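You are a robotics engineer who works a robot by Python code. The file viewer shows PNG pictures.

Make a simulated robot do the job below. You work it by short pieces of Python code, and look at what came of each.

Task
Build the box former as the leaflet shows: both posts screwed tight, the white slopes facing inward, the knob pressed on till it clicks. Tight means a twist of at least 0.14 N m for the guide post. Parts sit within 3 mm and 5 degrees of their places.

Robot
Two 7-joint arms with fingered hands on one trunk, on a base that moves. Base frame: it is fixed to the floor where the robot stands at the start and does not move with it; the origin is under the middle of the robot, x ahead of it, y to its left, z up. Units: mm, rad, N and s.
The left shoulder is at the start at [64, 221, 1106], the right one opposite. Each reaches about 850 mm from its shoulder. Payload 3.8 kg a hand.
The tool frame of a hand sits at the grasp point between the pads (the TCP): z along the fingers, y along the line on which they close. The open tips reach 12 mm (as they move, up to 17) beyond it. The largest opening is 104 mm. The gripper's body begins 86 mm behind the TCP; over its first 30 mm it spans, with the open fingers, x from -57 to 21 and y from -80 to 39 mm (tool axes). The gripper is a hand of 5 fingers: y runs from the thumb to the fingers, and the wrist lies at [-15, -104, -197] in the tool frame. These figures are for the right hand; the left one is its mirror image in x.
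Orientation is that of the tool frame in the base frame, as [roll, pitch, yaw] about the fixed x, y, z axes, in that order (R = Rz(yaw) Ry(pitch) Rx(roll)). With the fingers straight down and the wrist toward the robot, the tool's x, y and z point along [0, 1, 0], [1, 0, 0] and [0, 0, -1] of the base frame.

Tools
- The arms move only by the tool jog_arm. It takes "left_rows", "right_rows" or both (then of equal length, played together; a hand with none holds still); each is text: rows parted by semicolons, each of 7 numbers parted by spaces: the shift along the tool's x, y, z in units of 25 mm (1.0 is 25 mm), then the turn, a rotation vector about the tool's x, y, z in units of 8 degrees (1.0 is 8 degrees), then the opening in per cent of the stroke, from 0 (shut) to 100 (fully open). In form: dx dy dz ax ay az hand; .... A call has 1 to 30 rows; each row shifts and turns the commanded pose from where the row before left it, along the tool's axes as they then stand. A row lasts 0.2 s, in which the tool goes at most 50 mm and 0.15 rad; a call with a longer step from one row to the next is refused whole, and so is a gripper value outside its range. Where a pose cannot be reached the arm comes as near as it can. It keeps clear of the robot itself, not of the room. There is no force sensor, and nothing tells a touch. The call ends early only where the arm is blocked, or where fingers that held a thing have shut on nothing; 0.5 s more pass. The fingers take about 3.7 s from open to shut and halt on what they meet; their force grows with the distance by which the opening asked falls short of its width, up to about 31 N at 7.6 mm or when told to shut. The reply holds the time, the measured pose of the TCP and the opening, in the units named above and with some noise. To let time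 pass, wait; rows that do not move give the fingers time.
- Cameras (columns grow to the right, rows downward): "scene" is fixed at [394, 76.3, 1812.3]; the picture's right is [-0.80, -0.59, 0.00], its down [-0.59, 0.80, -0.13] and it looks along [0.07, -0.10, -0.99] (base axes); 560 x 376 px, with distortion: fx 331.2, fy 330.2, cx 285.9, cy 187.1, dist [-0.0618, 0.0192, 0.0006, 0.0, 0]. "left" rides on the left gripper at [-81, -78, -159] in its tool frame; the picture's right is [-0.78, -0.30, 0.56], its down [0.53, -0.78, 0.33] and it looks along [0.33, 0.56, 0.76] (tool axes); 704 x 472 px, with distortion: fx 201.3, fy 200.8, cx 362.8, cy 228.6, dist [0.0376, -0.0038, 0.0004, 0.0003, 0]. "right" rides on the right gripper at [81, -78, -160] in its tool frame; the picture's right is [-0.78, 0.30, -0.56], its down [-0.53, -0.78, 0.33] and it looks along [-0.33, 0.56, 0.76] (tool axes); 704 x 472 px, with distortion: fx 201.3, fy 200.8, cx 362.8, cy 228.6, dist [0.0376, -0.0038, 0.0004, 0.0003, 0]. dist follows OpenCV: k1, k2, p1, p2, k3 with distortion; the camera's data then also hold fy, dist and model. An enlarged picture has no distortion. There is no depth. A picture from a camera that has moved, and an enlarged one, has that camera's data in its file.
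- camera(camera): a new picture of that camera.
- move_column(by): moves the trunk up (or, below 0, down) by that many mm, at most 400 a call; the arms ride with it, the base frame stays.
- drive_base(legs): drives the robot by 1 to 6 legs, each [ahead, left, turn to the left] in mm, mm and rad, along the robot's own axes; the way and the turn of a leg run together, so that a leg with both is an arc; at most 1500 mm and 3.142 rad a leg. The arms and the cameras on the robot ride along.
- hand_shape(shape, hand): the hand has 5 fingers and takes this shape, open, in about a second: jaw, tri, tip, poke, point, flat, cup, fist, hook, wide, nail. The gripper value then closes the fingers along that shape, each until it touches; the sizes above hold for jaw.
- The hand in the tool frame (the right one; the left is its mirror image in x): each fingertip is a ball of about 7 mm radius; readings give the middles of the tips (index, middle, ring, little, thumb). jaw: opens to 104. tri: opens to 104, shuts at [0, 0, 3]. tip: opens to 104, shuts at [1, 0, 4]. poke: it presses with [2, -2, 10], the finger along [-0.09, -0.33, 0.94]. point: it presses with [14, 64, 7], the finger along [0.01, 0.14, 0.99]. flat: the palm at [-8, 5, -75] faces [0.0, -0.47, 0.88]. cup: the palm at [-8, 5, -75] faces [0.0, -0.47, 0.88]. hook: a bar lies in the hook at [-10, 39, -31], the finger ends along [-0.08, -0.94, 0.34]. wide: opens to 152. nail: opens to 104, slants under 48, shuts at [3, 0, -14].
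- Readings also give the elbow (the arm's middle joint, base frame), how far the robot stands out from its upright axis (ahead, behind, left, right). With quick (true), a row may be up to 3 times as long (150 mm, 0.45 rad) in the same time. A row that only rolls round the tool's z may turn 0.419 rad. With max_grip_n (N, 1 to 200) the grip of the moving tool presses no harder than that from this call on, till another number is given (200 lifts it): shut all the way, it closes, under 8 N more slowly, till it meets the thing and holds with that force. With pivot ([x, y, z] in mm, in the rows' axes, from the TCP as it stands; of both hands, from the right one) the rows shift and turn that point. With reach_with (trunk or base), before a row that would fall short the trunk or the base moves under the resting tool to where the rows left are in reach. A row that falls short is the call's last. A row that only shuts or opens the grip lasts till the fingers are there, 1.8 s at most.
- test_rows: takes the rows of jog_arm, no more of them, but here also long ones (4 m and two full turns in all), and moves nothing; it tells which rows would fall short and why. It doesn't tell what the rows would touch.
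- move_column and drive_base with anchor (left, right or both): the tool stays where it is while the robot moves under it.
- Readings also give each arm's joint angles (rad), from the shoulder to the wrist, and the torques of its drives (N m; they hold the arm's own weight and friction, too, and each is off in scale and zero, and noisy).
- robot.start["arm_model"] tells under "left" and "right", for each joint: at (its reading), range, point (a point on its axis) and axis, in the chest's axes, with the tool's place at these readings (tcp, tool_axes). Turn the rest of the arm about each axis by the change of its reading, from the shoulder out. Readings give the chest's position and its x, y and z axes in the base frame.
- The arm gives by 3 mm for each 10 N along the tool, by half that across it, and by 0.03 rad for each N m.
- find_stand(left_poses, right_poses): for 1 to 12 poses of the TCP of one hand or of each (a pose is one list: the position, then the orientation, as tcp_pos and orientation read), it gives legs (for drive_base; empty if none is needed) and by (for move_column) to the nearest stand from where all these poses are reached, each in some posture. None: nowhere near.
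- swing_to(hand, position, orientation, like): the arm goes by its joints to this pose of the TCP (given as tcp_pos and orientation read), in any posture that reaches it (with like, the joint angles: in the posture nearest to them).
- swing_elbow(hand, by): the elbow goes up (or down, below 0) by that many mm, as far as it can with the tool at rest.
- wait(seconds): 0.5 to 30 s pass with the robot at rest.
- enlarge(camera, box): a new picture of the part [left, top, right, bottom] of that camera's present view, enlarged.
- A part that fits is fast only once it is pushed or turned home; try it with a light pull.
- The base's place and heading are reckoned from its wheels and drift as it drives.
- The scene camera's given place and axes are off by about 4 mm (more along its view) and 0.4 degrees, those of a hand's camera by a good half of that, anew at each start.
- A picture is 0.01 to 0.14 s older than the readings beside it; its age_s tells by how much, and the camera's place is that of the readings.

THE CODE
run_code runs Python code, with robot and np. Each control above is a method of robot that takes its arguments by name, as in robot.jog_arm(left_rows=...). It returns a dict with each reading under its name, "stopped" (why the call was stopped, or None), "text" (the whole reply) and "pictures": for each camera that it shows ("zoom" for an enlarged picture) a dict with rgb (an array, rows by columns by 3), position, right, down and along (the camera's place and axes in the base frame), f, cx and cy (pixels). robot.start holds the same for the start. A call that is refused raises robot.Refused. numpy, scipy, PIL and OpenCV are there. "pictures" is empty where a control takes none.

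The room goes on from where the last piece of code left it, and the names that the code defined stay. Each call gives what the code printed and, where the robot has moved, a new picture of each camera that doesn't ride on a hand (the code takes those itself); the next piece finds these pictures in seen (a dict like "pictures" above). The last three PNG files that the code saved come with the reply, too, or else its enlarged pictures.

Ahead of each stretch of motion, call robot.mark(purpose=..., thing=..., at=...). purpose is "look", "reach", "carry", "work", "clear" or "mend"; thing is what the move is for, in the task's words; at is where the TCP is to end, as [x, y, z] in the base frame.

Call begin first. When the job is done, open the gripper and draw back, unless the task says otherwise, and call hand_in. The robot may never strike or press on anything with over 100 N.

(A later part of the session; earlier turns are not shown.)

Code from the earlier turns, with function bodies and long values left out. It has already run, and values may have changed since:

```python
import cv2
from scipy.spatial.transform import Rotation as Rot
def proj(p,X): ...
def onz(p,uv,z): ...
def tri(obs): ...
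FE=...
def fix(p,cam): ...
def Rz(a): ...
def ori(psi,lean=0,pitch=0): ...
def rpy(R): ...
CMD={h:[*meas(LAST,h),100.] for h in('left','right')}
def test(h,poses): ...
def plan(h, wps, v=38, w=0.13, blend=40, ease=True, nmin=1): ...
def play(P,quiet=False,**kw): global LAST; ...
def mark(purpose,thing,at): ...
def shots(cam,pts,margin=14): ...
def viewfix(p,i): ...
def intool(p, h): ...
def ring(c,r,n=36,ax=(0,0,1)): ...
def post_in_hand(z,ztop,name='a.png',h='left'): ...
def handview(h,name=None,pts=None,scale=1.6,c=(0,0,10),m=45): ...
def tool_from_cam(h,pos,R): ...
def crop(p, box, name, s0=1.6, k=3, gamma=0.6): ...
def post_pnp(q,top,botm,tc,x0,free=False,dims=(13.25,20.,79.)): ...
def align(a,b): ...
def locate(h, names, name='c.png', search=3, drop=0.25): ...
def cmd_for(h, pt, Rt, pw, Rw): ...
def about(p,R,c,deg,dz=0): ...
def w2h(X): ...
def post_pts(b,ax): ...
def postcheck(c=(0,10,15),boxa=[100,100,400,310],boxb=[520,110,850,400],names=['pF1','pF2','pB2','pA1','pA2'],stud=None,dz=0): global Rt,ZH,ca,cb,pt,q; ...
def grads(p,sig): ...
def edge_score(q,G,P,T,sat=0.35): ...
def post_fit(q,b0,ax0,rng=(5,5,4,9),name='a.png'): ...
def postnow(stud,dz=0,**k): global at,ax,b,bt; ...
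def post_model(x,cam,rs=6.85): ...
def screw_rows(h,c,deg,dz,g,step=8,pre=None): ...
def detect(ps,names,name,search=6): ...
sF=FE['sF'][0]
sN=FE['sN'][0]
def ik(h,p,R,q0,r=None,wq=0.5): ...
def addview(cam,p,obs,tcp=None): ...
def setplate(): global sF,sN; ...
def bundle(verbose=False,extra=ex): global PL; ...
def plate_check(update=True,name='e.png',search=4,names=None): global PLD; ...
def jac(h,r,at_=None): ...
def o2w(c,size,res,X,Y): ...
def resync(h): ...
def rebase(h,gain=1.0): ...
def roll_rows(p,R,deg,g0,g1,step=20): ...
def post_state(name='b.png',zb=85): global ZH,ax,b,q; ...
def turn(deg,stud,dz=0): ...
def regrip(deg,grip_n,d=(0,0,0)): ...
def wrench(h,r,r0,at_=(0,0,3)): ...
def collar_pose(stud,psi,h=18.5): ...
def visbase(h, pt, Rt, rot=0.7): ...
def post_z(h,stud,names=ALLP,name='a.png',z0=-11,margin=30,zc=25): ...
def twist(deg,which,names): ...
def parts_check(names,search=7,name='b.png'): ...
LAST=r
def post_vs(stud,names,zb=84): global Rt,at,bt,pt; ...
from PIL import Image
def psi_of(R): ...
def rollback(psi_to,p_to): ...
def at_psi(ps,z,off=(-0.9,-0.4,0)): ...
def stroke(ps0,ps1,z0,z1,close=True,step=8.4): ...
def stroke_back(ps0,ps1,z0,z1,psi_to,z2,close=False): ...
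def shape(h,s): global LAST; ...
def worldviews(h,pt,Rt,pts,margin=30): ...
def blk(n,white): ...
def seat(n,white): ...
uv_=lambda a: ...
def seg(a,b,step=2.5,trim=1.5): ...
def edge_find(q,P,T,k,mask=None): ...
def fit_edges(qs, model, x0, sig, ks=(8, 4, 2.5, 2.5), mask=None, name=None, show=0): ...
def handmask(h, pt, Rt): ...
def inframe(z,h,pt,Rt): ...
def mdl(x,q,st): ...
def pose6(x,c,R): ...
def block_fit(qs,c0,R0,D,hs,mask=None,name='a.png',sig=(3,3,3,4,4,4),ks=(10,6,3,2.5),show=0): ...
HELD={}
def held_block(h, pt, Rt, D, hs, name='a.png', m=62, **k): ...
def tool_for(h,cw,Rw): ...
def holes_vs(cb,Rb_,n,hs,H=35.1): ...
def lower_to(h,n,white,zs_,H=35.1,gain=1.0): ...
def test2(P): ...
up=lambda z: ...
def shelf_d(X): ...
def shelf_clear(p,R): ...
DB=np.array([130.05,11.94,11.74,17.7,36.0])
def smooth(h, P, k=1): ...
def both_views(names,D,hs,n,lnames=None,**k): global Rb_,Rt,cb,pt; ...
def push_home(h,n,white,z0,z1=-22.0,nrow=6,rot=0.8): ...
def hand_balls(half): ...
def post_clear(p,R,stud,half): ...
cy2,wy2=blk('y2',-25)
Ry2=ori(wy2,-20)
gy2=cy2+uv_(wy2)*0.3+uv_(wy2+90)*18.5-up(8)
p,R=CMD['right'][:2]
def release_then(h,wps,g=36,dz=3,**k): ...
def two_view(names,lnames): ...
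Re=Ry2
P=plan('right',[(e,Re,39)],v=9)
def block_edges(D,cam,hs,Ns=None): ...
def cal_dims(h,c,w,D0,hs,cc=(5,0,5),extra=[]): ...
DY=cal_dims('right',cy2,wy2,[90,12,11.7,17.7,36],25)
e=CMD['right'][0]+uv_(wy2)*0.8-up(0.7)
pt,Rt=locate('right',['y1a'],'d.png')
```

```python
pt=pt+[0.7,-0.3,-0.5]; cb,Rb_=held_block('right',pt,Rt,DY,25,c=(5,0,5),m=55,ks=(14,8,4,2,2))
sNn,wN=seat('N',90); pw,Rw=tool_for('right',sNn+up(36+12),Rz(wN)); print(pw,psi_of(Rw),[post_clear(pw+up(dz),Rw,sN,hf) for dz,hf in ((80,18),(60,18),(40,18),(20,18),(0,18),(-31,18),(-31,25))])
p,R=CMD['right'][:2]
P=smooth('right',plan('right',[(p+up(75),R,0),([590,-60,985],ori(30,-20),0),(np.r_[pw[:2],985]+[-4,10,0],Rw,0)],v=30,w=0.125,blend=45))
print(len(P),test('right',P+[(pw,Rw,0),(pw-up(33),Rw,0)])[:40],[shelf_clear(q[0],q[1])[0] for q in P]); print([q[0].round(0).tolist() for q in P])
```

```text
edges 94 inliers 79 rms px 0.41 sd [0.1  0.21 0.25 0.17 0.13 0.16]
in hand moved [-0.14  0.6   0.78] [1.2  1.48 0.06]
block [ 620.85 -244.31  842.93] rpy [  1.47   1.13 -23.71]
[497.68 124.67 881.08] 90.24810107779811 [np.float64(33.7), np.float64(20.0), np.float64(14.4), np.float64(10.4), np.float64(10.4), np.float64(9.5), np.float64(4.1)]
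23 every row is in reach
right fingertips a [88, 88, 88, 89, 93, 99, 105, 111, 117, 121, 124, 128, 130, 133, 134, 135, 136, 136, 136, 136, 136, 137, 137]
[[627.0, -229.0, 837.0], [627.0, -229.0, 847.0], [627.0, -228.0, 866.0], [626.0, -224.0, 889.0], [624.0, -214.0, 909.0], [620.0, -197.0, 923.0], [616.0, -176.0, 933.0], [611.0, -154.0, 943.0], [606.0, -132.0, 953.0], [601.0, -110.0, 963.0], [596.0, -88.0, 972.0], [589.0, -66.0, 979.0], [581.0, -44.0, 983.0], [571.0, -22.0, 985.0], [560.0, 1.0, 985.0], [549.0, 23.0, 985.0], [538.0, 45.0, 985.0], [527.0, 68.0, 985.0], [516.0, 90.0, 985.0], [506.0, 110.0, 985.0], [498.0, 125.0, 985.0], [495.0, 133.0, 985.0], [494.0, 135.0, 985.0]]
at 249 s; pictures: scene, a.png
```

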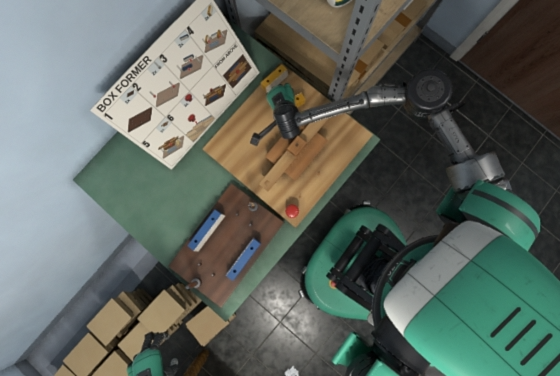

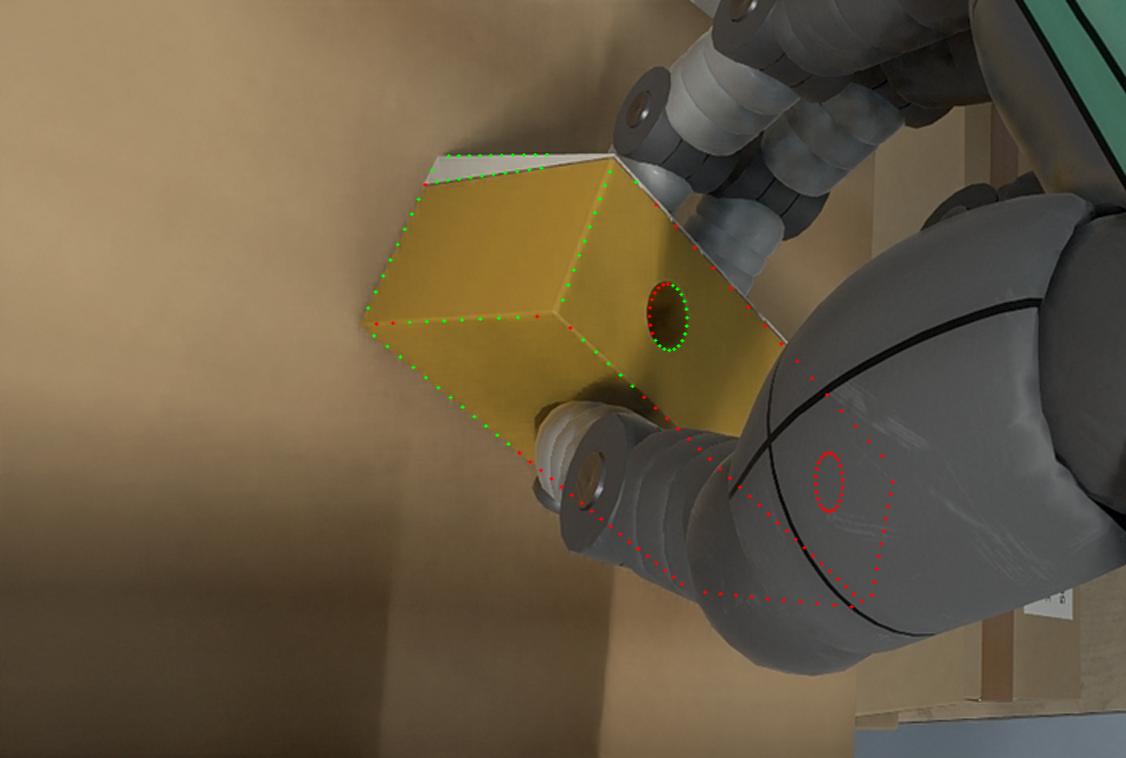

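```python
Rw=ori(wN+0.4,-20)
P=plan('right',[(p+up(75),R,0),([590,-60,982],ori(35,-20),0),(np.r_[pw[:2],982]+[-4,13,0],Rw,0),(pw+[-2,9,42],Rw,0)],v=30,w=0.125,blend=35)
a=P[-1][0]; P=P[:-1]+[(a+(pw-a)*t,Rw,0) for t in (0.18,0.5,0.8,1)]; P=smooth('right',P)
print(len(P),test('right',P)[:40],min(post_clear(q[0],q[1],sN,18) for q in P)); print([q[0].round(0).tolist() for q in P[13:]])
mark('carry','yellow block',pw-up(31.3)); r=play({'right':P})
BH=['B1a','B1b','B2a','B2b']
parts_check(BH,3,'c.png')
both_views(BH+['pF1','pF2'],DY,25,'N',lnames=BH+['pF1','pF2'],ks=(14,8,4,2.5,2.5),c=(5,0,5),show=1)
```

```text
28 every row is in reach
right fingertips a 10.1
[[577.0, -34.0, 981.0], [566.0, -10.0, 982.0], [554.0, 15.0, 982.0], [542.0, 39.0, 982.0], [529.0, 64.0, 982.0], [517.0, 89.0, 982.0], [506.0, 111.0, 980.0], [499.0, 127.0, 970.0], [496.0, 134.0, 953.0], [495.0, 134.0, 933.0], [496.0, 132.0, 916.0], [497.0, 129.0, 902.0], [497.0, 127.0, 891.0], [498.0, 125.0, 884.0], [498.0, 125.0, 881.0]]
right t 255.4 stop None pos [498.4 125.4 880.6] err [ 0.72  0.73 -0.48] rot err mrad [-0.54 -1.94 -3.55] w 19.7
   q [1.733, 0.347, -1.63, 1.705, 1.346, -0.803, -0.255] tau [14.86, -0.03, 9.01, 0.58, -0.23, 0.8, 0.06] elbow [348.4, -293.1, 1097.0] chest [25.8, 0.1, 1111.8]
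   tips [[9.4, 18.1, 3.8], [-9.4, 16.7, 2.7], [-24.8, -4.0, -65.1], [-37.0, -6.5, -70.5], [1.2, -18.2, 4.1]]
B1a [587.86 177.19 857.38] moved [-0.   -0.01  0.  ]
B1b [587.39 257.07 857.34] moved [-0.01  0.01  0.  ]
B2a [446.72 176.59 857.37] moved [ 0.   -0.02  0.  ]
B2b [446.47 256.54 857.37] moved [ 0. -0.  0.]
used ['B2a', 'B2b', 'pF1', 'pF2'] res [0.01 0.06 0.04 0.02] shift vs reading [ 2.29 -0.99 -0.57  0.55 -0.59  0.86]
visual tcp [499.24 126.26 882.34] vs cmd [1.56 1.59 1.25] [ 0.57 -1.2  -2.98]
used ['B1a', 'B1b', 'B2a', 'B2b', 'pF1', 'pF2'] res [0.06 0.01 0.09 0.02 0.03 0.04] shift vs reading [-0.09  0.16 -0.02  0.5  -1.47 -0.98]
visual tcp [ 450.24  471.69 1000.29] vs cmd [0.24 1.69 0.29] [-0.28 -1.91 -2.02]
edges 240 inliers 171 rms px 0.41 sd [0.03 0.05 0.05 0.12 0.06 0.07]
in hand moved [ 1.27 -1.53 -1.85] [ 0.29 -1.46  2.34]
block [517.28 126.3  890.7 ] rpy [-0.    0.69 88.02]
hole mouth vs pN1 [-0.07  0.77 14.03]
hole mouth vs pN2 [-0.11 -1.21 14.03]
at 255 s; pictures: scene, c.png, d.png, a.png
```

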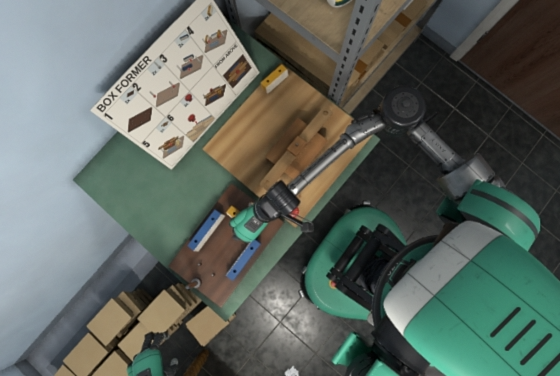

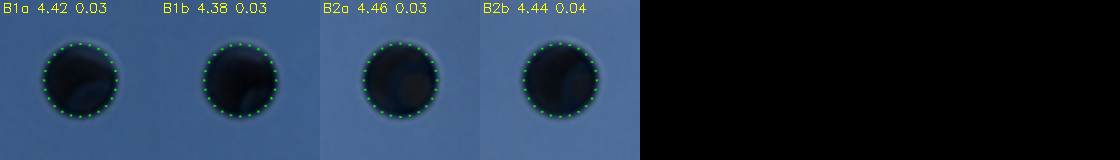

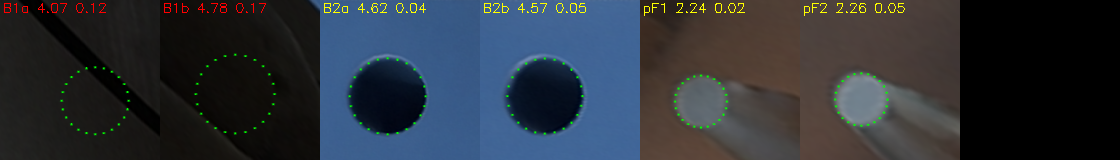

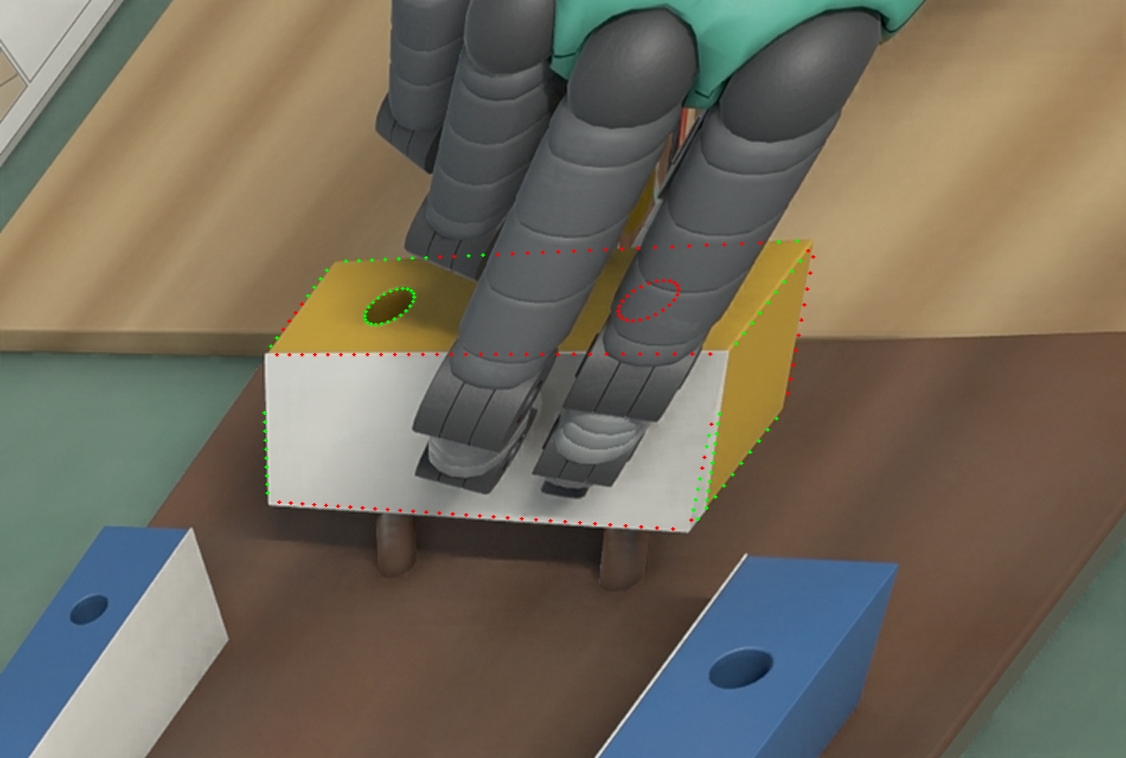

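```python
DY0=np.array([90.05,11.95,11.75,17.6,35.8])
def all_views(names,D,hs,n,lnames,c=(5,0,5),show=1,ks=(12,6,3,2.5),scene=True):
    global pt,Rt,cb,Rb_,QS
    pt,Rt=locate('right',names,'d.png'); c0,R0=HELD['right']
    q=inframe(handview('right',None,c=c,m=60),'right',pt,Rt); cw=pt+Rt@c0
    a,b_=locate('left',lnames,None); QS=[q]+worldviews('left',a,b_,[cw-up(18)],55)+(shots('scene',[cw],50)[1] if scene else [])
    cb,Rb_=block_fit(QS,cw,Rt@R0,D,hs,handmask('right',pt,Rt),'a.png',ks=ks,show=show)
    HELD['right']=(Rt.T@(cb-pt),Rt.T@Rb_); print('in hand moved',HELD['right'][0]-c0,np.degrees(Rot.from_matrix(HELD['right'][1]@R0.T).as_rotvec()))
    print('block',cb,'rpy',Rot.from_matrix(Rb_).as_euler('xyz',degrees=True)); holes_vs(cb,Rb_,n,hs,36)
NR=['B2a','B2b','pF1','pF2']; NL=BH+['pF1','pF2']
all_views(NR,DY0,25,'N',NL,show=0)
for sub in ([0],[1],[1,2]):
    c2,R2_=block_fit([QS[i] for i in sub],cb,Rb_,DY0,25,handmask('right',pt,Rt),'b.png',ks=(5,3,2.5),show=-1); print(sub,c2,Rot.from_matrix(R2_).as_euler('xyz',degrees=True)); holes_vs(c2,R2_,'N',25,36)
```

```text
used ['B2a', 'B2b', 'pF1', 'pF2'] res [0.01 0.06 0.04 0.02] shift vs reading [ 2.3  -0.96 -0.6   0.61 -0.65  0.85]
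visual tcp [499.25 126.29 882.31] vs cmd [1.57 1.62 1.22] [ 0.62 -1.26 -2.99]
used ['B1a', 'B1b', 'B2a', 'B2b', 'pF1', 'pF2'] res [0.07 0.01 0.09 0.02 0.03 0.04] shift vs reading [-0.09  0.16 -0.02  0.49 -1.5  -1.  ]
visual tcp [ 450.24  471.69 1000.29] vs cmd [0.24 1.69 0.29] [-0.29 -1.95 -2.04]
edges 311 inliers 299 rms px 0.45 sd [0.03 0.03 0.04 0.09 0.06 0.04]
in hand moved [ 0.22  0.17 -0.51] [ 0.01 -0.21 -0.33]
block [516.91 126.5  891.07] rpy [-0.22  0.8  88.32]
hole mouth vs pN1 [-0.31  0.76 14.31]
hole mouth vs pN2 [-0.34 -0.95 14.5 ]
edges 94 inliers 86 rms px 0.35 sd [0.18 0.15 0.23 0.11 0.12 0.13]
[0] [517.2  126.64 890.82] [-0.55  0.75 88.12]
hole mouth vs pN1 [ 0.19  1.01 13.92]
hole mouth vs pN2 [ 0.16 -0.87 14.39]
edges 146 inliers 146 rms px 0.32 sd [0.09 0.21 0.19 0.14 0.07 0.08]
[1] [517.53 125.27 890.01] [-0.33  0.46 88.63]
hole mouth vs pN1 [ 0.39 -0.39 13.2 ]
hole mouth vs pN2 [ 0.37 -1.83 13.49]
edges 219 inliers 209 rms px 0.39 sd [0.04 0.07 0.07 0.12 0.08 0.08]
[1, 2] [516.99 126.52 891.09] [-0.14  1.04 88.38]
hole mouth vs pN1 [-0.28  0.6  14.37]
hole mouth vs pN2 [-0.31 -1.06 14.49]
at 255 s; pictures: d.png, a.png, b.png
```

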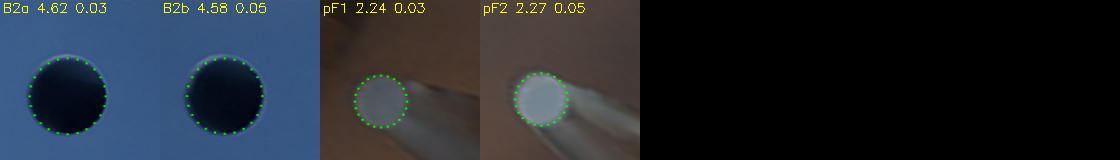

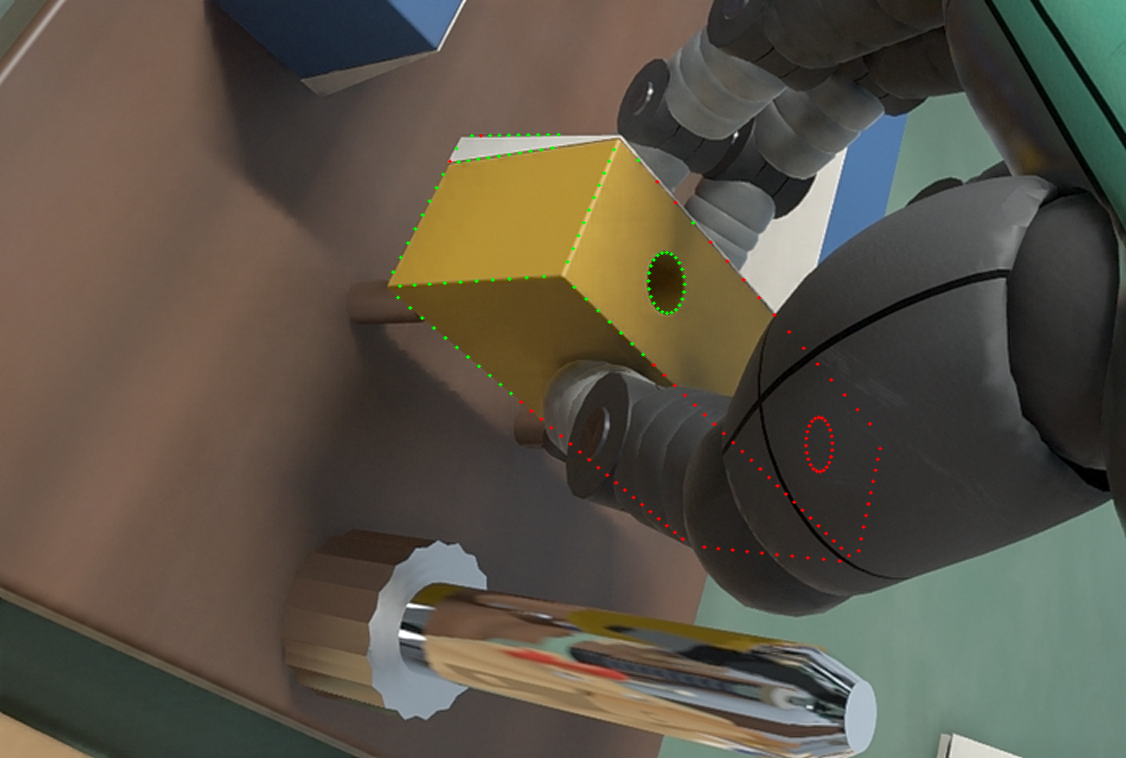

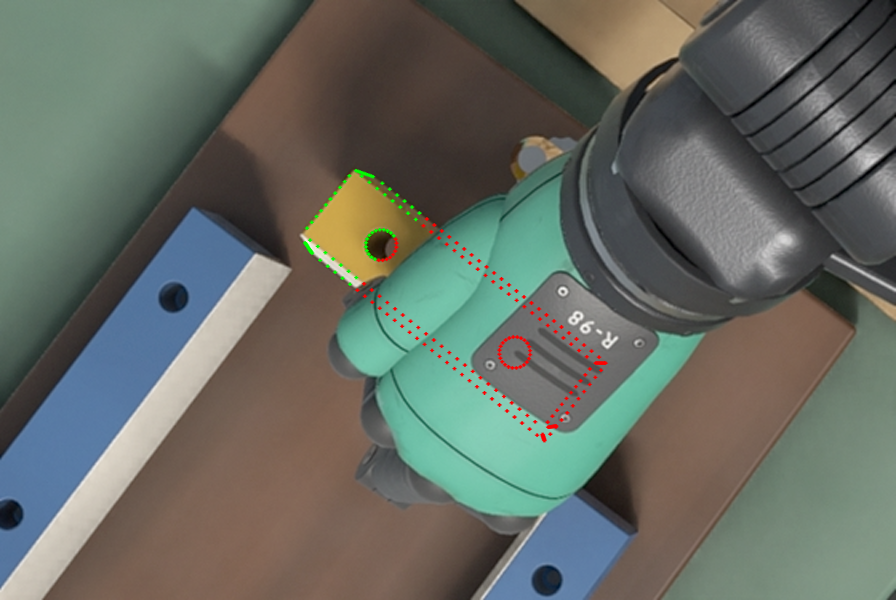

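```python
A_=dict(LAST); r=push_home('right','N',90,14,z1=1.5,nrow=4,rot=0.9)
all_views(NR,DY0,25,'N',NL,show=0)
```

```text
right t 256.7 stop None pos [497.9 124.1 870.5] err [-0.21  0.32  2.26] rot err mrad [-1.65 -3.94 -1.22] w 19.4
   q [1.703, 0.361, -1.634, 1.702, 1.358, -0.775, -0.316] tau [15.07, 0.11, 9.14, 0.86, -0.18, 0.77, 0.06] elbow [348.5, -297.1, 1085.5] chest [25.8, 0.1, 1111.8]
   tips [[9.4, 18.1, 3.8], [-9.4, 16.7, 2.7], [-24.8, -4.0, -65.1], [-37.0, -6.5, -70.5], [1.2, -18.2, 4.1]]
used ['B2a', 'B2b', 'pF1', 'pF2'] res [0.01 0.05 0.04 0.03] shift vs reading [ 2.18  0.3   0.39  3.03 -1.53 -0.09]
visual tcp [499.13 124.55 870.54] vs cmd [1.02 0.77 2.3 ] [-0.08 -3.66 -1.72]
used ['B1a', 'B1b', 'B2a', 'B2b', 'pF1', 'pF2'] res [0.07 0.01 0.09 0.02 0.04 0.05] shift vs reading [-0.06  0.18 -0.05  0.55 -1.53 -0.96]
visual tcp [ 450.26  471.69 1000.25] vs cmd [0.26 1.69 0.25] [-0.27 -1.88 -2.06]
edges 309 inliers 282 rms px 0.47 sd [0.04 0.03 0.04 0.09 0.07 0.04]
in hand moved [ 0.13 -0.39 -0.1 ] [-0.04 -0.11  0.66]
block [516.64 124.83 879.33] rpy [-0.25 -0.14 89.55]
hole mouth vs pN1 [-0.55 -0.85  2.56]
hole mouth vs pN2 [-0.56 -1.49  2.78]
at 257 s; pictures: scene, d.png, a.png
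```

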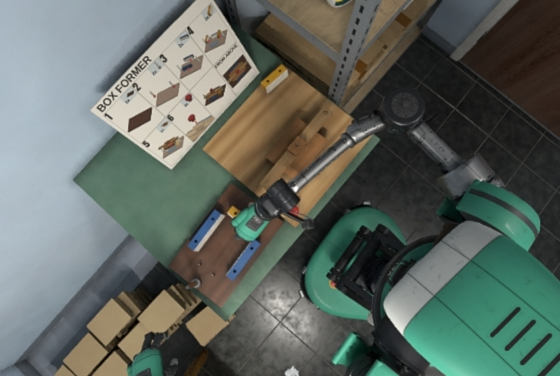

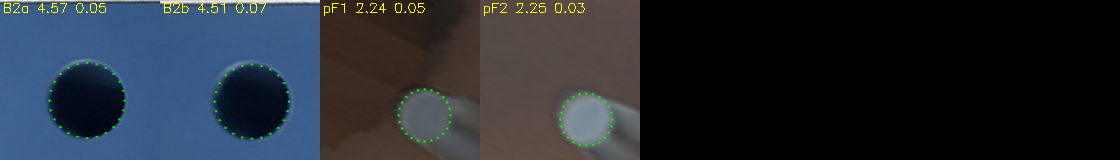

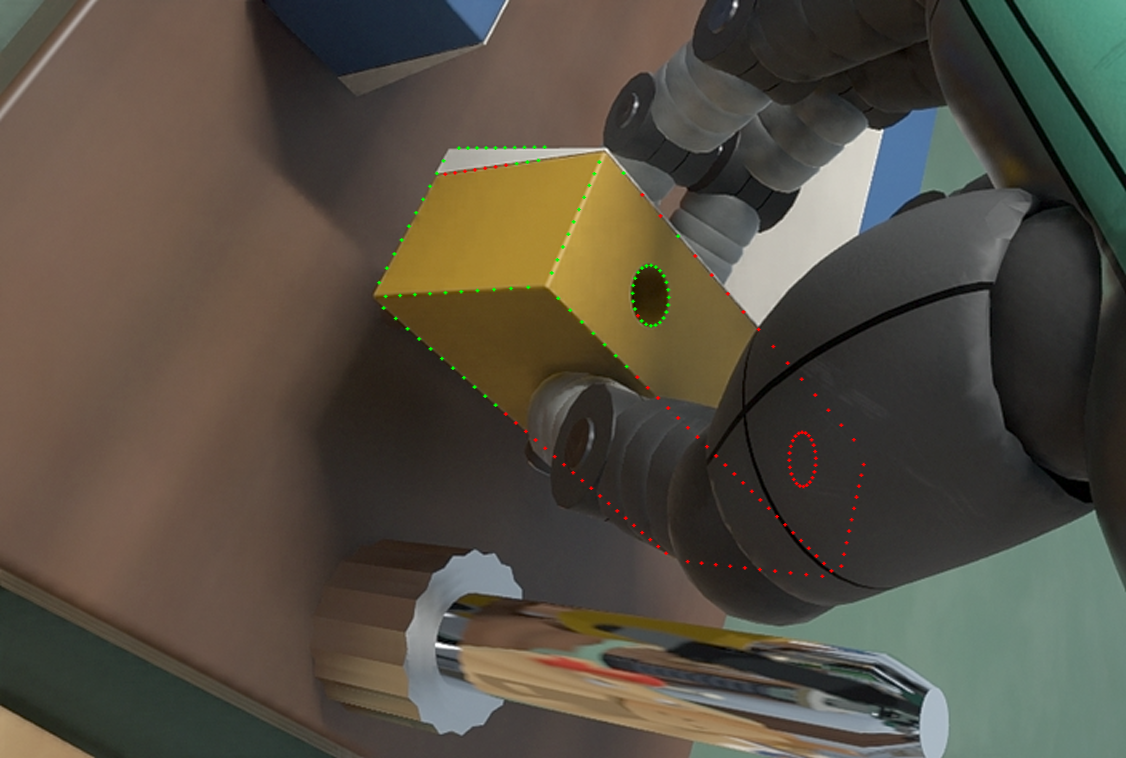

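```python
p,R=CMD['right'][:2]; d=np.array([0.45,1.0,0]); R=Rz(0.4)@R
r=play({'right':[(p+d*0.7-up(0.6),R,0),(p+d-up(1.8),R,0),(p+d-up(3.4),R,0),(p+d-up(5.2),R,0),(p+d-up(7),R,0)]})
all_views(NR,DY0,25,'N',NL,show=1); wrench('right',LAST,A_)
```

```text
right t 258.1 stop None pos [499.2 126.6 862.8] err [0.64 1.82 1.56] rot err mrad [-2.6  -3.   -0.54] w 19.4
   q [1.688, 0.353, -1.639, 1.688, 1.354, -0.764, -0.333] tau [14.53, -0.68, 9.04, 0.35, -0.19, 1.04, -0.03] elbow [346.3, -296.2, 1081.5] chest [25.6, 0.0, 1111.8]
   tips [[9.4, 18.1, 3.8], [-9.0, 16.8, 3.7], [-24.8, -4.0, -65.1], [-37.0, -6.5, -70.5], [-0.9, -18.4, 3.7]]
used ['B2a', 'B2b', 'pF1', 'pF2'] res [0.03 0.12 0.03 0.02] shift vs reading [ 0.43  0.6  -0.79  0.29 -1.55  0.08]
visual tcp [499.61 125.57 862.68] vs cmd [1.05 0.79 1.44] [-2.11 -3.32 -1.18]
used ['B1a', 'B1b', 'B2a', 'B2b', 'pF1', 'pF2'] res [0.06 0.03 0.07 0.05 0.04 0.04] shift vs reading [-0.06  0.24 -0.14  0.41 -1.5  -1.24]
visual tcp [ 450.1   471.58 1000.29] vs cmd [0.1  1.58 0.29] [-0.26 -2.06 -2.37]
edges 313 inliers 303 rms px 0.41 sd [0.03 0.03 0.03 0.07 0.05 0.04]
in hand moved [-0.61  0.69  0.35] [ 0.46  0.18 -1.31]
block [517.78 126.72 871.35] rpy [-0.1   0.86 91.06]
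hole mouth vs pN1 [ 0.5  -0.25 -5.35]
hole mouth vs pN2 [ 0.49  0.43 -5.27]
on hand, tool axes: F [ 1.9  -2.41 -1.72] M [-0.02 -0.41  0.35] | 4-dof F [ 0.59 -1.72 -1.36] Mz(world) -0.099 res [-0.1  -0.09  0.08 -0.2   0.12 -0.02 -0.  ]
at 258 s; pictures: scene, d.png, a.png
```

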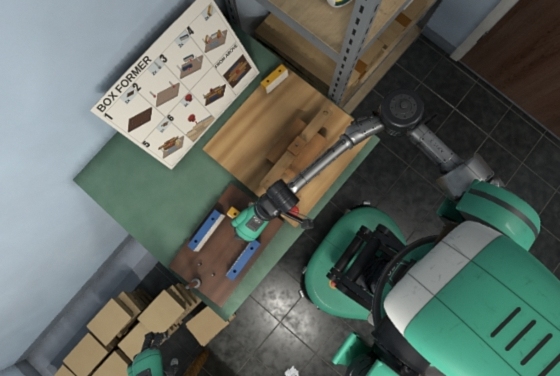

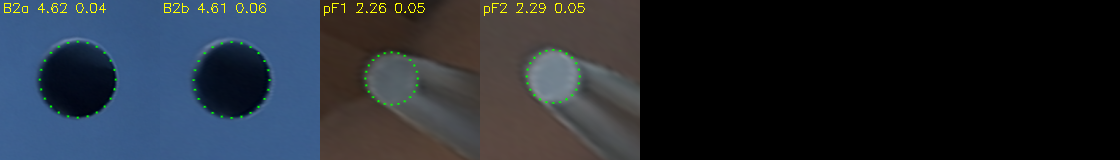

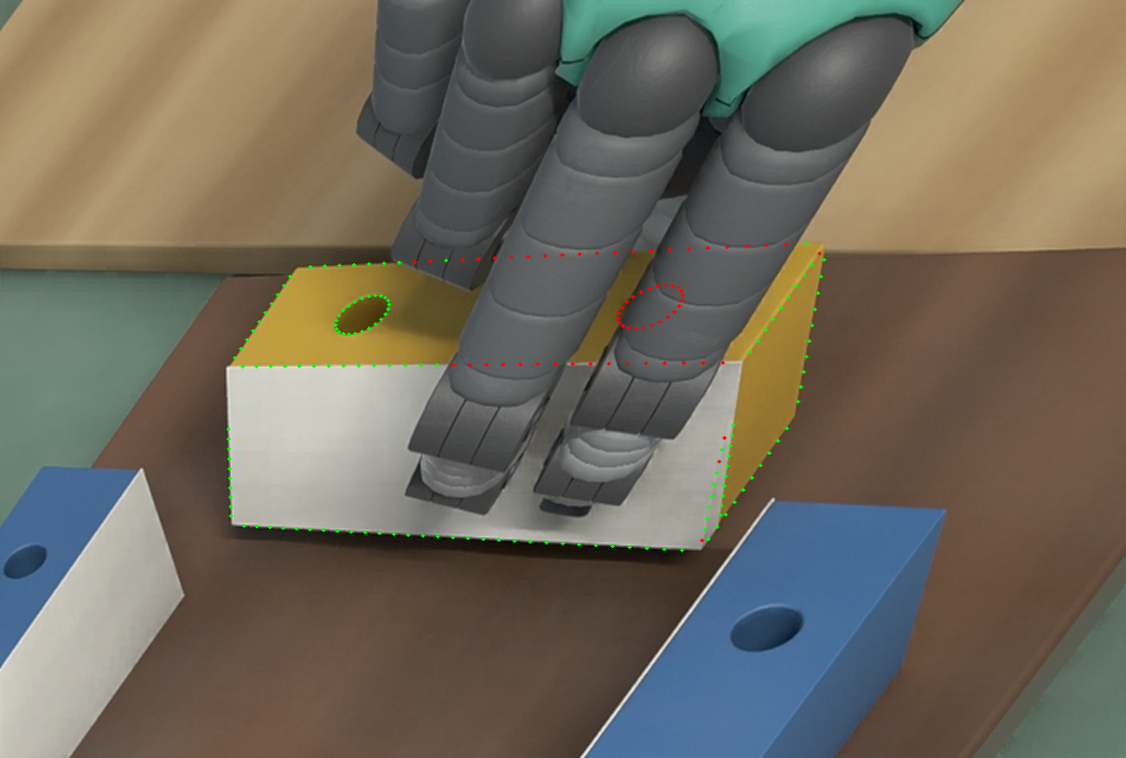

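```python
r=push_home('right','N',90,-5,z1=-22,nrow=5,rot=0.5)
all_views(NR,DY0,25,'N',NL,show=0); wrench('right',LAST,A_); parts_check(BH+['y1a','y1b'],3,'c.png')
```

```text
right t 259.3 stop None pos [499.6 125.  848.2] err [1.49 0.47 3.63] rot err mrad [-0.86 -0.54 -4.39] w 19.5
   q [1.66, 0.354, -1.649, 1.681, 1.325, -0.74, -0.321] tau [12.77, 0.72, 6.95, -0.03, -0.29, 0.4, -0.01] elbow [346.3, -295.8, 1074.9] chest [24.0, 0.8, 1111.5]
   tips [[9.4, 18.1, 3.8], [-9.0, 16.8, 3.7], [-24.8, -4.0, -65.1], [-37.0, -6.5, -70.5], [-0.9, -18.4, 3.7]]
used ['B2a', 'B2b', 'pF1', 'pF2'] res [0.03 0.06 0.04 0.01] shift vs reading [ 0.6   0.51 -0.69 -0.28 -0.22 -0.68]
visual tcp [499.78 125.8  848.17] vs cmd [1.68 1.27 3.6 ] [ 0.13  0.16 -4.21]
used ['B1a', 'B1b', 'B2a', 'B2b', 'pF1', 'pF2'] res [0.08 0.01 0.07 0.04 0.06 0.04] shift vs reading [-1.25  0.72 -0.12  0.19 -0.8  -0.68]
visual tcp [ 449.78  471.62 1000.62] vs cmd [-0.22  1.62  0.62] [-0.26 -2.36 -2.48]
edges 312 inliers 276 rms px 0.48 sd [0.03 0.03 0.04 0.09 0.07 0.04]
in hand moved [ 0.09 -0.18 -0.83] [-0.19 -0.4  -0.09]
block [517.65 126.48 857.52] rpy [-0.25  0.13 90.64]
hole mouth vs pN1 [  0.45   0.15 -19.25]
hole mouth vs pN2 [  0.45   0.46 -19.03]
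on hand, tool axes: F [-0.78  1.01 -5.03] M [0.36 0.02 0.03] | 4-dof F [-0.45 -0.25 -5.09] Mz(world) -0.057 res [-0.27  0.37  0.05  0.03  0.04  0.06 -0.  ]
B1a [587.86 177.2  857.38] moved [0.   0.01 0.  ]
B1b [587.4  257.07 857.34] moved [ 0.01 -0.    0.  ]
B2a [446.72 176.59 857.37] moved [-0. -0.  0.]
B2b [446.47 256.55 857.37] moved [0.   0.01 0.  ]
y1a [ 718.8  -258.13  844.24] moved [-0.01  0.    0.  ]
y1b [ 710.08 -307.36  844.23] moved [ 0.   -0.01  0.  ]
at 259 s; pictures: scene, d.png, a.png, c.png
```

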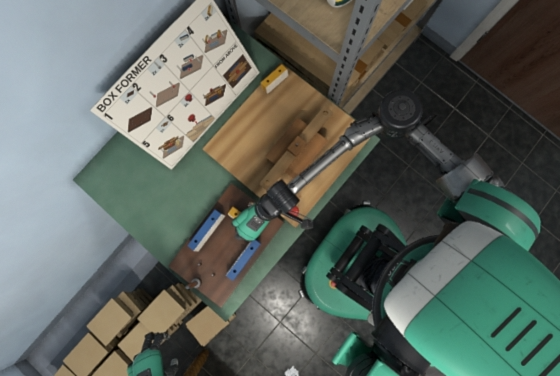

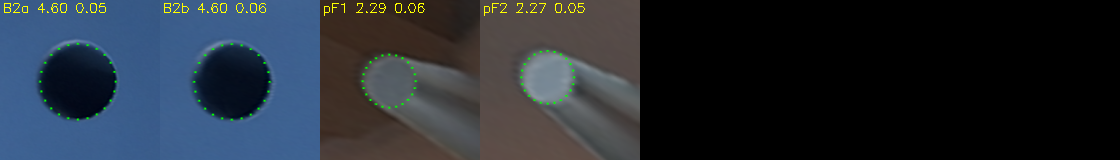

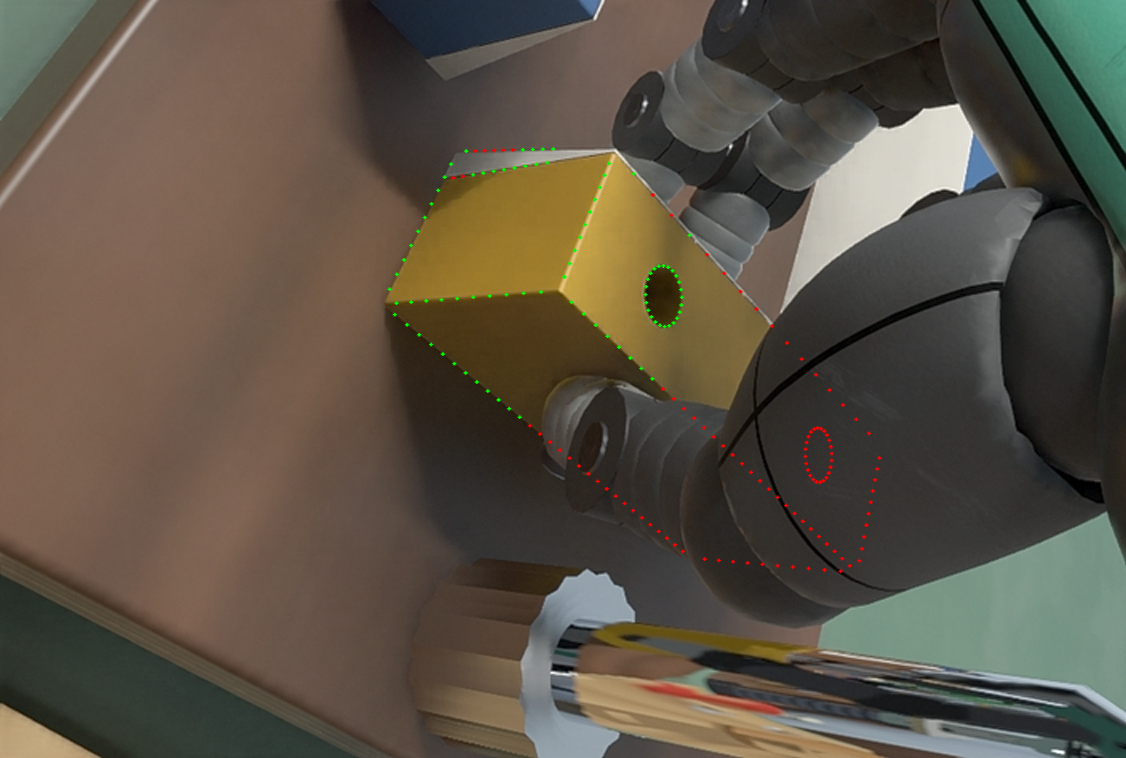

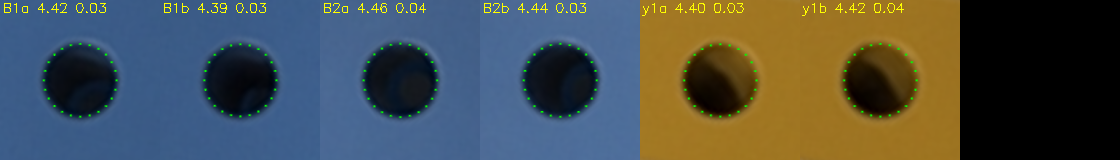

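```python
a_,b__=locate('left',NL,None); qL=worldviews('left',a_,b__,[pt+Rt@[-15,10,-40]],50)[0]
f,zs=shots('scene',[pt+Rt@[-15,10,-50]],55); qS=zs[0]
def draw_balls(q,name,half=17.5):
    S,rad=hand_balls(half); W=pt+S@Rt.T; im=cv2.resize(np.ascontiguousarray(q['rgb']),None,fx=1.6,fy=1.6,interpolation=cv2.INTER_CUBIC)
    for i,(X,r_) in enumerate(zip(W,rad)):
        if i%7 in (0,6) and S[i][1]>-10: u=proj(q,X)[0]*1.6; cv2.circle(im,(int(u[0]),int(u[1])),int(1.6*r_*q['f']/((X-q['position'])@q['along'])),(255,255,0),1,cv2.LINE_AA)
    Image.fromarray(im).save(name)
draw_balls(qL,'a.png'); draw_balls(qS,'b.png')
sFf,wF=seat('F',-90)
for L in (-20,-25,-30):
    print(L,[(off,[float(min(post_clear(np.r_[sFf[0]-off,sFf[1]+dy,849+dz],ori(90.3,L),sF,hf) for dz in (0,10,20,40,60) for dy in (-2,0))) for hf in (18,25)]) for off in (18,22,25,28)])
```

```text
used ['B1a', 'B1b', 'B2a', 'B2b', 'pF1', 'pF2'] res [0.08 0.01 0.07 0.05 0.06 0.04] shift vs reading [-1.25  0.72 -0.14  0.19 -0.84 -0.68]
visual tcp [ 449.78  471.62 1000.61] vs cmd [-0.22  1.62  0.61] [-0.27 -2.4  -2.48]
-20 [(18, [3.2, 0.2]), (22, [5.4, 3.3]), (25, [6.4, 4.8]), (28, [6.9, 6.6])]
-25 [(18, [5.5, 1.2]), (22, [7.0, 3.7]), (25, [7.8, 5.2]), (28, [9.0, 6.9])]
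-30 [(18, [6.7, 2.3]), (22, [9.2, 4.2]), (25, [10.7, 5.6]), (28, [12.4, 7.3])]
at 259 s; pictures: a.png, b.png
```

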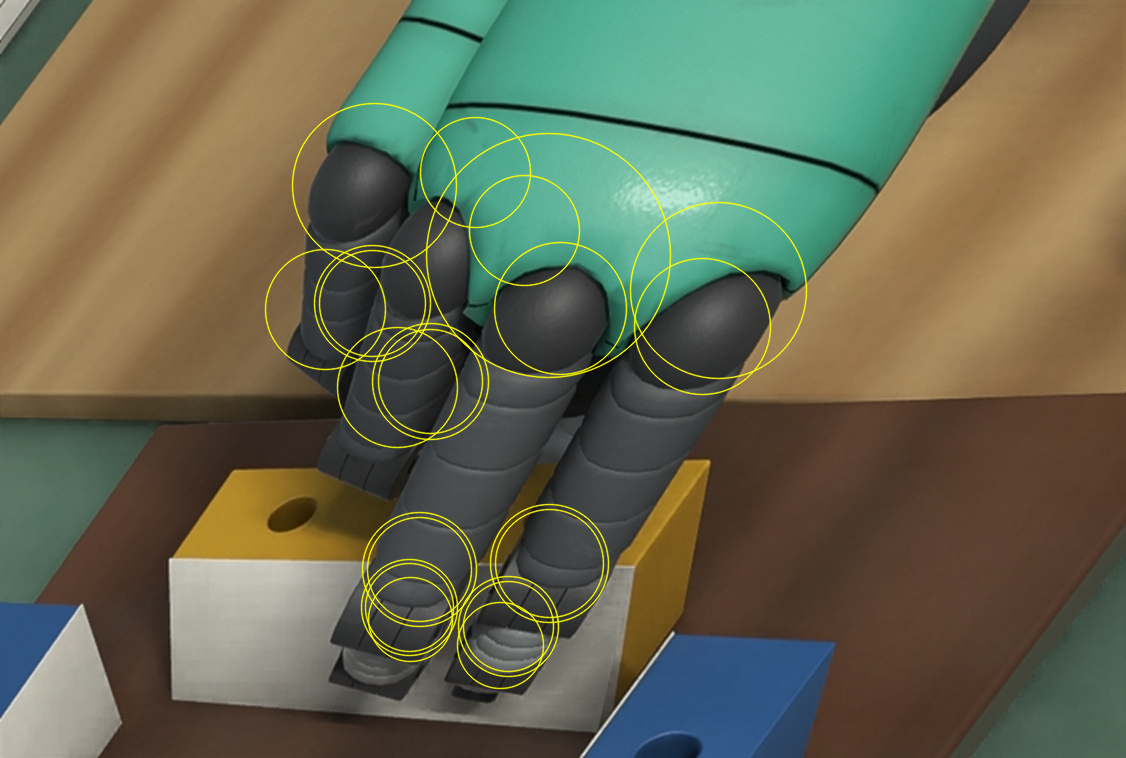

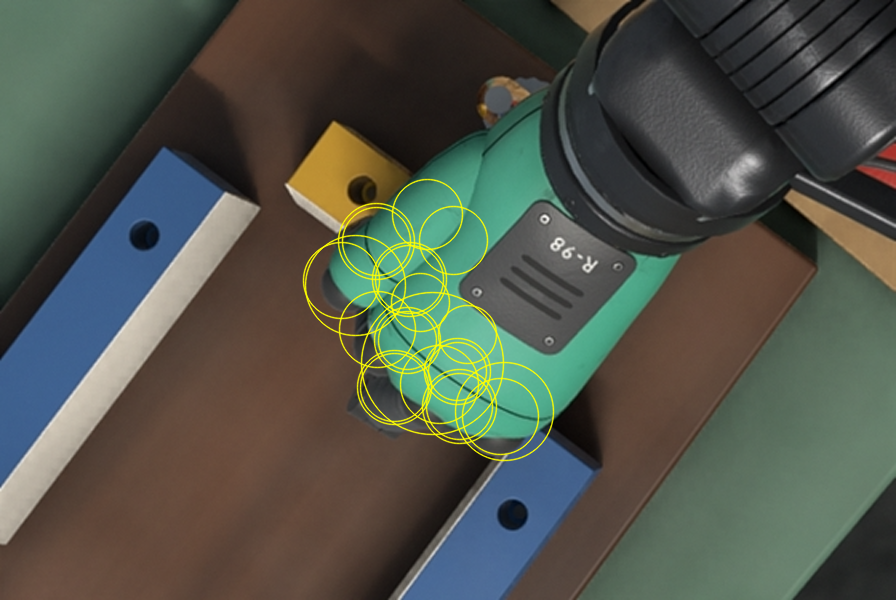

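```python
cy1,wy1=blk('y1',170); ps=wy1-180; Ry1=ori(ps,-28); gy1=cy1+uv_(wy1)*0.9+uv_(ps+90)*25.5-up(8.5)
p,R=CMD['right'][:2]
P=release_then('right',[(p+up(135)+[-3,3,0],R,38),([600,-70,975],ori(35,-24),41),(gy1+up(72),Ry1,41),(gy1+up(33),Ry1,41)],g=33,v=32,blend=32)
print(len(P),test('right',P+[(gy1,Ry1,41)])[:40],min(shelf_clear(q[0],q[1])[0] for q in P),shelf_clear(gy1,Ry1),[float(post_clear(q[0],q[1],sN,25)) for q in P[:12]]); print([q[0].round(0).tolist() for q in P])
print(test('right',[(p+up(135),R),(gy1+up(72),Ry1),(gy1,Ry1),(gy1+up(140),Ry1),(np.r_[sFf[0]-25,sFf[1],980],ori(90.3,-28)),(np.r_[sFf[0]-25,sFf[1],846],ori(90.3,-28))])[:300])
```

```text
26 every row is in reach
right fingertips a 76 (79, 576) [2.7, 3.3, 5.8, 6.4, 7.6, 15.0, 29.8, 39.4, 44.3, 41.1, 47.5, 65.7]
[[498.0, 125.0, 848.0], [498.0, 125.0, 850.0], [498.0, 125.0, 860.0], [497.0, 125.0, 881.0], [497.0, 126.0, 909.0], [497.0, 126.0, 939.0], [499.0, 120.0, 962.0], [507.0, 106.0, 975.0], [518.0, 85.0, 978.0], [531.0, 60.0, 978.0], [544.0, 35.0, 977.0], [557.0, 11.0, 977.0], [570.0, -14.0, 976.0], [584.0, -39.0, 975.0], [597.0, -64.0, 973.0], [612.0, -89.0, 967.0], [627.0, -114.0, 959.0], [643.0, -139.0, 950.0], [659.0, -164.0, 941.0], [675.0, -189.0, 932.0], [691.0, -214.0, 923.0], [705.0, -237.0, 912.0], [714.0, -251.0, 897.0], [718.0, -257.0, 881.0], [718.0, -257.0, 871.0], [718.0, -257.0, 869.0]]
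every row is in reach
right fingertips at the last pose, as now bent (base frame): [[486.0, 325.0, 839.0], [502.0, 325.0, 847.0], [484.0, 304.0, 916.0], [492.0, 302.0, 927.0], [494.0, 289.0, 844.0]]
at 259 s; pictures: scene
```

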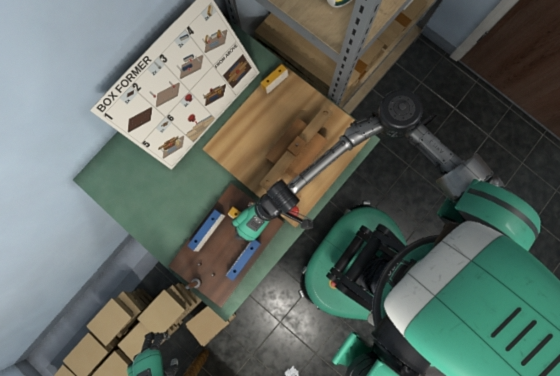

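```python
ff=fix(robot.camera(camera='scene')['pictures']['scene'],'scene')
A0=onz(ff,np.array([343,336])/2,802); A1=onz(ff,np.array([518,146])/2,802)
zz=np.arange(802,1300,2.); T=np.array([onz(ff,np.array([182,218])/2,z) for z in zz]); i=abs((T-A0)@(A1-A0)).argmin(); print(A0,A1,T[i]); slope=(T[i][0]-A0[0])/(T[i][2]-A0[2]); xl=A1[0]+slope*(860-802); print('leaflet x at z 860',xl)
if xl>795:
    mark('reach','yellow block',gy1); r=play({'right':P})
    FE['Y2a']=(FE['pN1'][0]+up(16.7),FE['b1a'][1]); FE['Y2b']=(FE['pN2'][0]+up(16.7),FE['b1a'][1])
    two_view(['Y2a','Y2b'],NL); parts_check(BH+['Y2a','Y2b'],3,'c.png')
    pt,Rt=locate('right',['y1a','y1b'],'d.png'); print('want',gy1+up(33))
    HELD['right']=(Rt.T@(cy1-pt),Rt.T@Rz(wy1)); cb,Rb_=held_block('right',pt,Rt,DY0,25,c=(0,0,30),ks=(6,3,2.5),sig=(1,1,1,1,1,1))
```

```text
[801.32 136.64 802.  ] [ 772.99 -277.61  802.  ] [ 945.23  126.86 1068.  ]
leaflet x at z 860 804.3747886418188
right t 264.9 stop None pos [ 720.  -259.4  869.7] err [ 2.   -1.92  0.96] rot err mrad [-3.39  5.61 -1.28] w 41.1
   q [1.787, 0.412, -1.806, 0.998, 0.916, -1.264, 0.782] tau [18.52, -0.03, 6.02, -0.8, -0.9, 0.11, 0.08] elbow [346.8, -313.0, 1106.0] chest [24.8, 0.5, 1112.2]
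   tips [[8.9, 28.5, 4.7], [-9.2, 28.0, 3.3], [-25.5, -7.2, -55.3], [-36.3, -8.1, -62.1], [-0.2, -28.7, 2.7]]
used ['B1a', 'B1b', 'B2a', 'B2b', 'pF1', 'pF2'] res [0.07 0.02 0.07 0.02 0.04 0.06] shift vs reading [ 0.45 -0.66 -1.12  1.   -0.8   1.14]
visual tcp [ 450.1   471.48 1000.6 ] vs cmd [0.1  1.48 0.6 ] [ 0.42 -2.17 -1.92]
Y2a [492.79 125.72 857.45] [0.03, 0.03]
Y2b [542.76 126.64 857.52] [0.01, 0.01]
B1a [587.86 177.21 857.38] moved [-0.    0.01  0.  ]
B1b [587.4  257.08 857.34] moved [0.   0.01 0.  ]
B2a [446.72 176.6  857.37] moved [0.01 0.01 0.  ]
B2b [446.48 256.54 857.37] moved [ 0.01 -0.01  0.  ]
Y2a [492.96 125.65 857.37] moved [ 0.6  -0.32  0.  ]
Y2b [542.89 126.61 857.37] moved [0.53 0.4  0.  ]
used ['y1a', 'y1b'] res [0.06 0.06] shift vs reading [ 0.21  2.45 -0.51  0.51 -0.09 -3.68]
visual tcp [ 718.91 -255.34  870.69] vs cmd [0.92 2.14 1.96] [-1.81  6.6  -4.63]
want [ 718.   -257.48  868.74]
edges 148 inliers 133 rms px 0.34 sd [0.06 0.15 0.13 0.12 0.1  0.06]
in hand moved [-0.29  0.09  0.51] [-0.27 -0.15  0.4 ]
block [ 714.43 -283.25  843.92] rpy [  0.15   0.42 169.74]
at 265 s; pictures: scene, c.png, d.png, a.png
```

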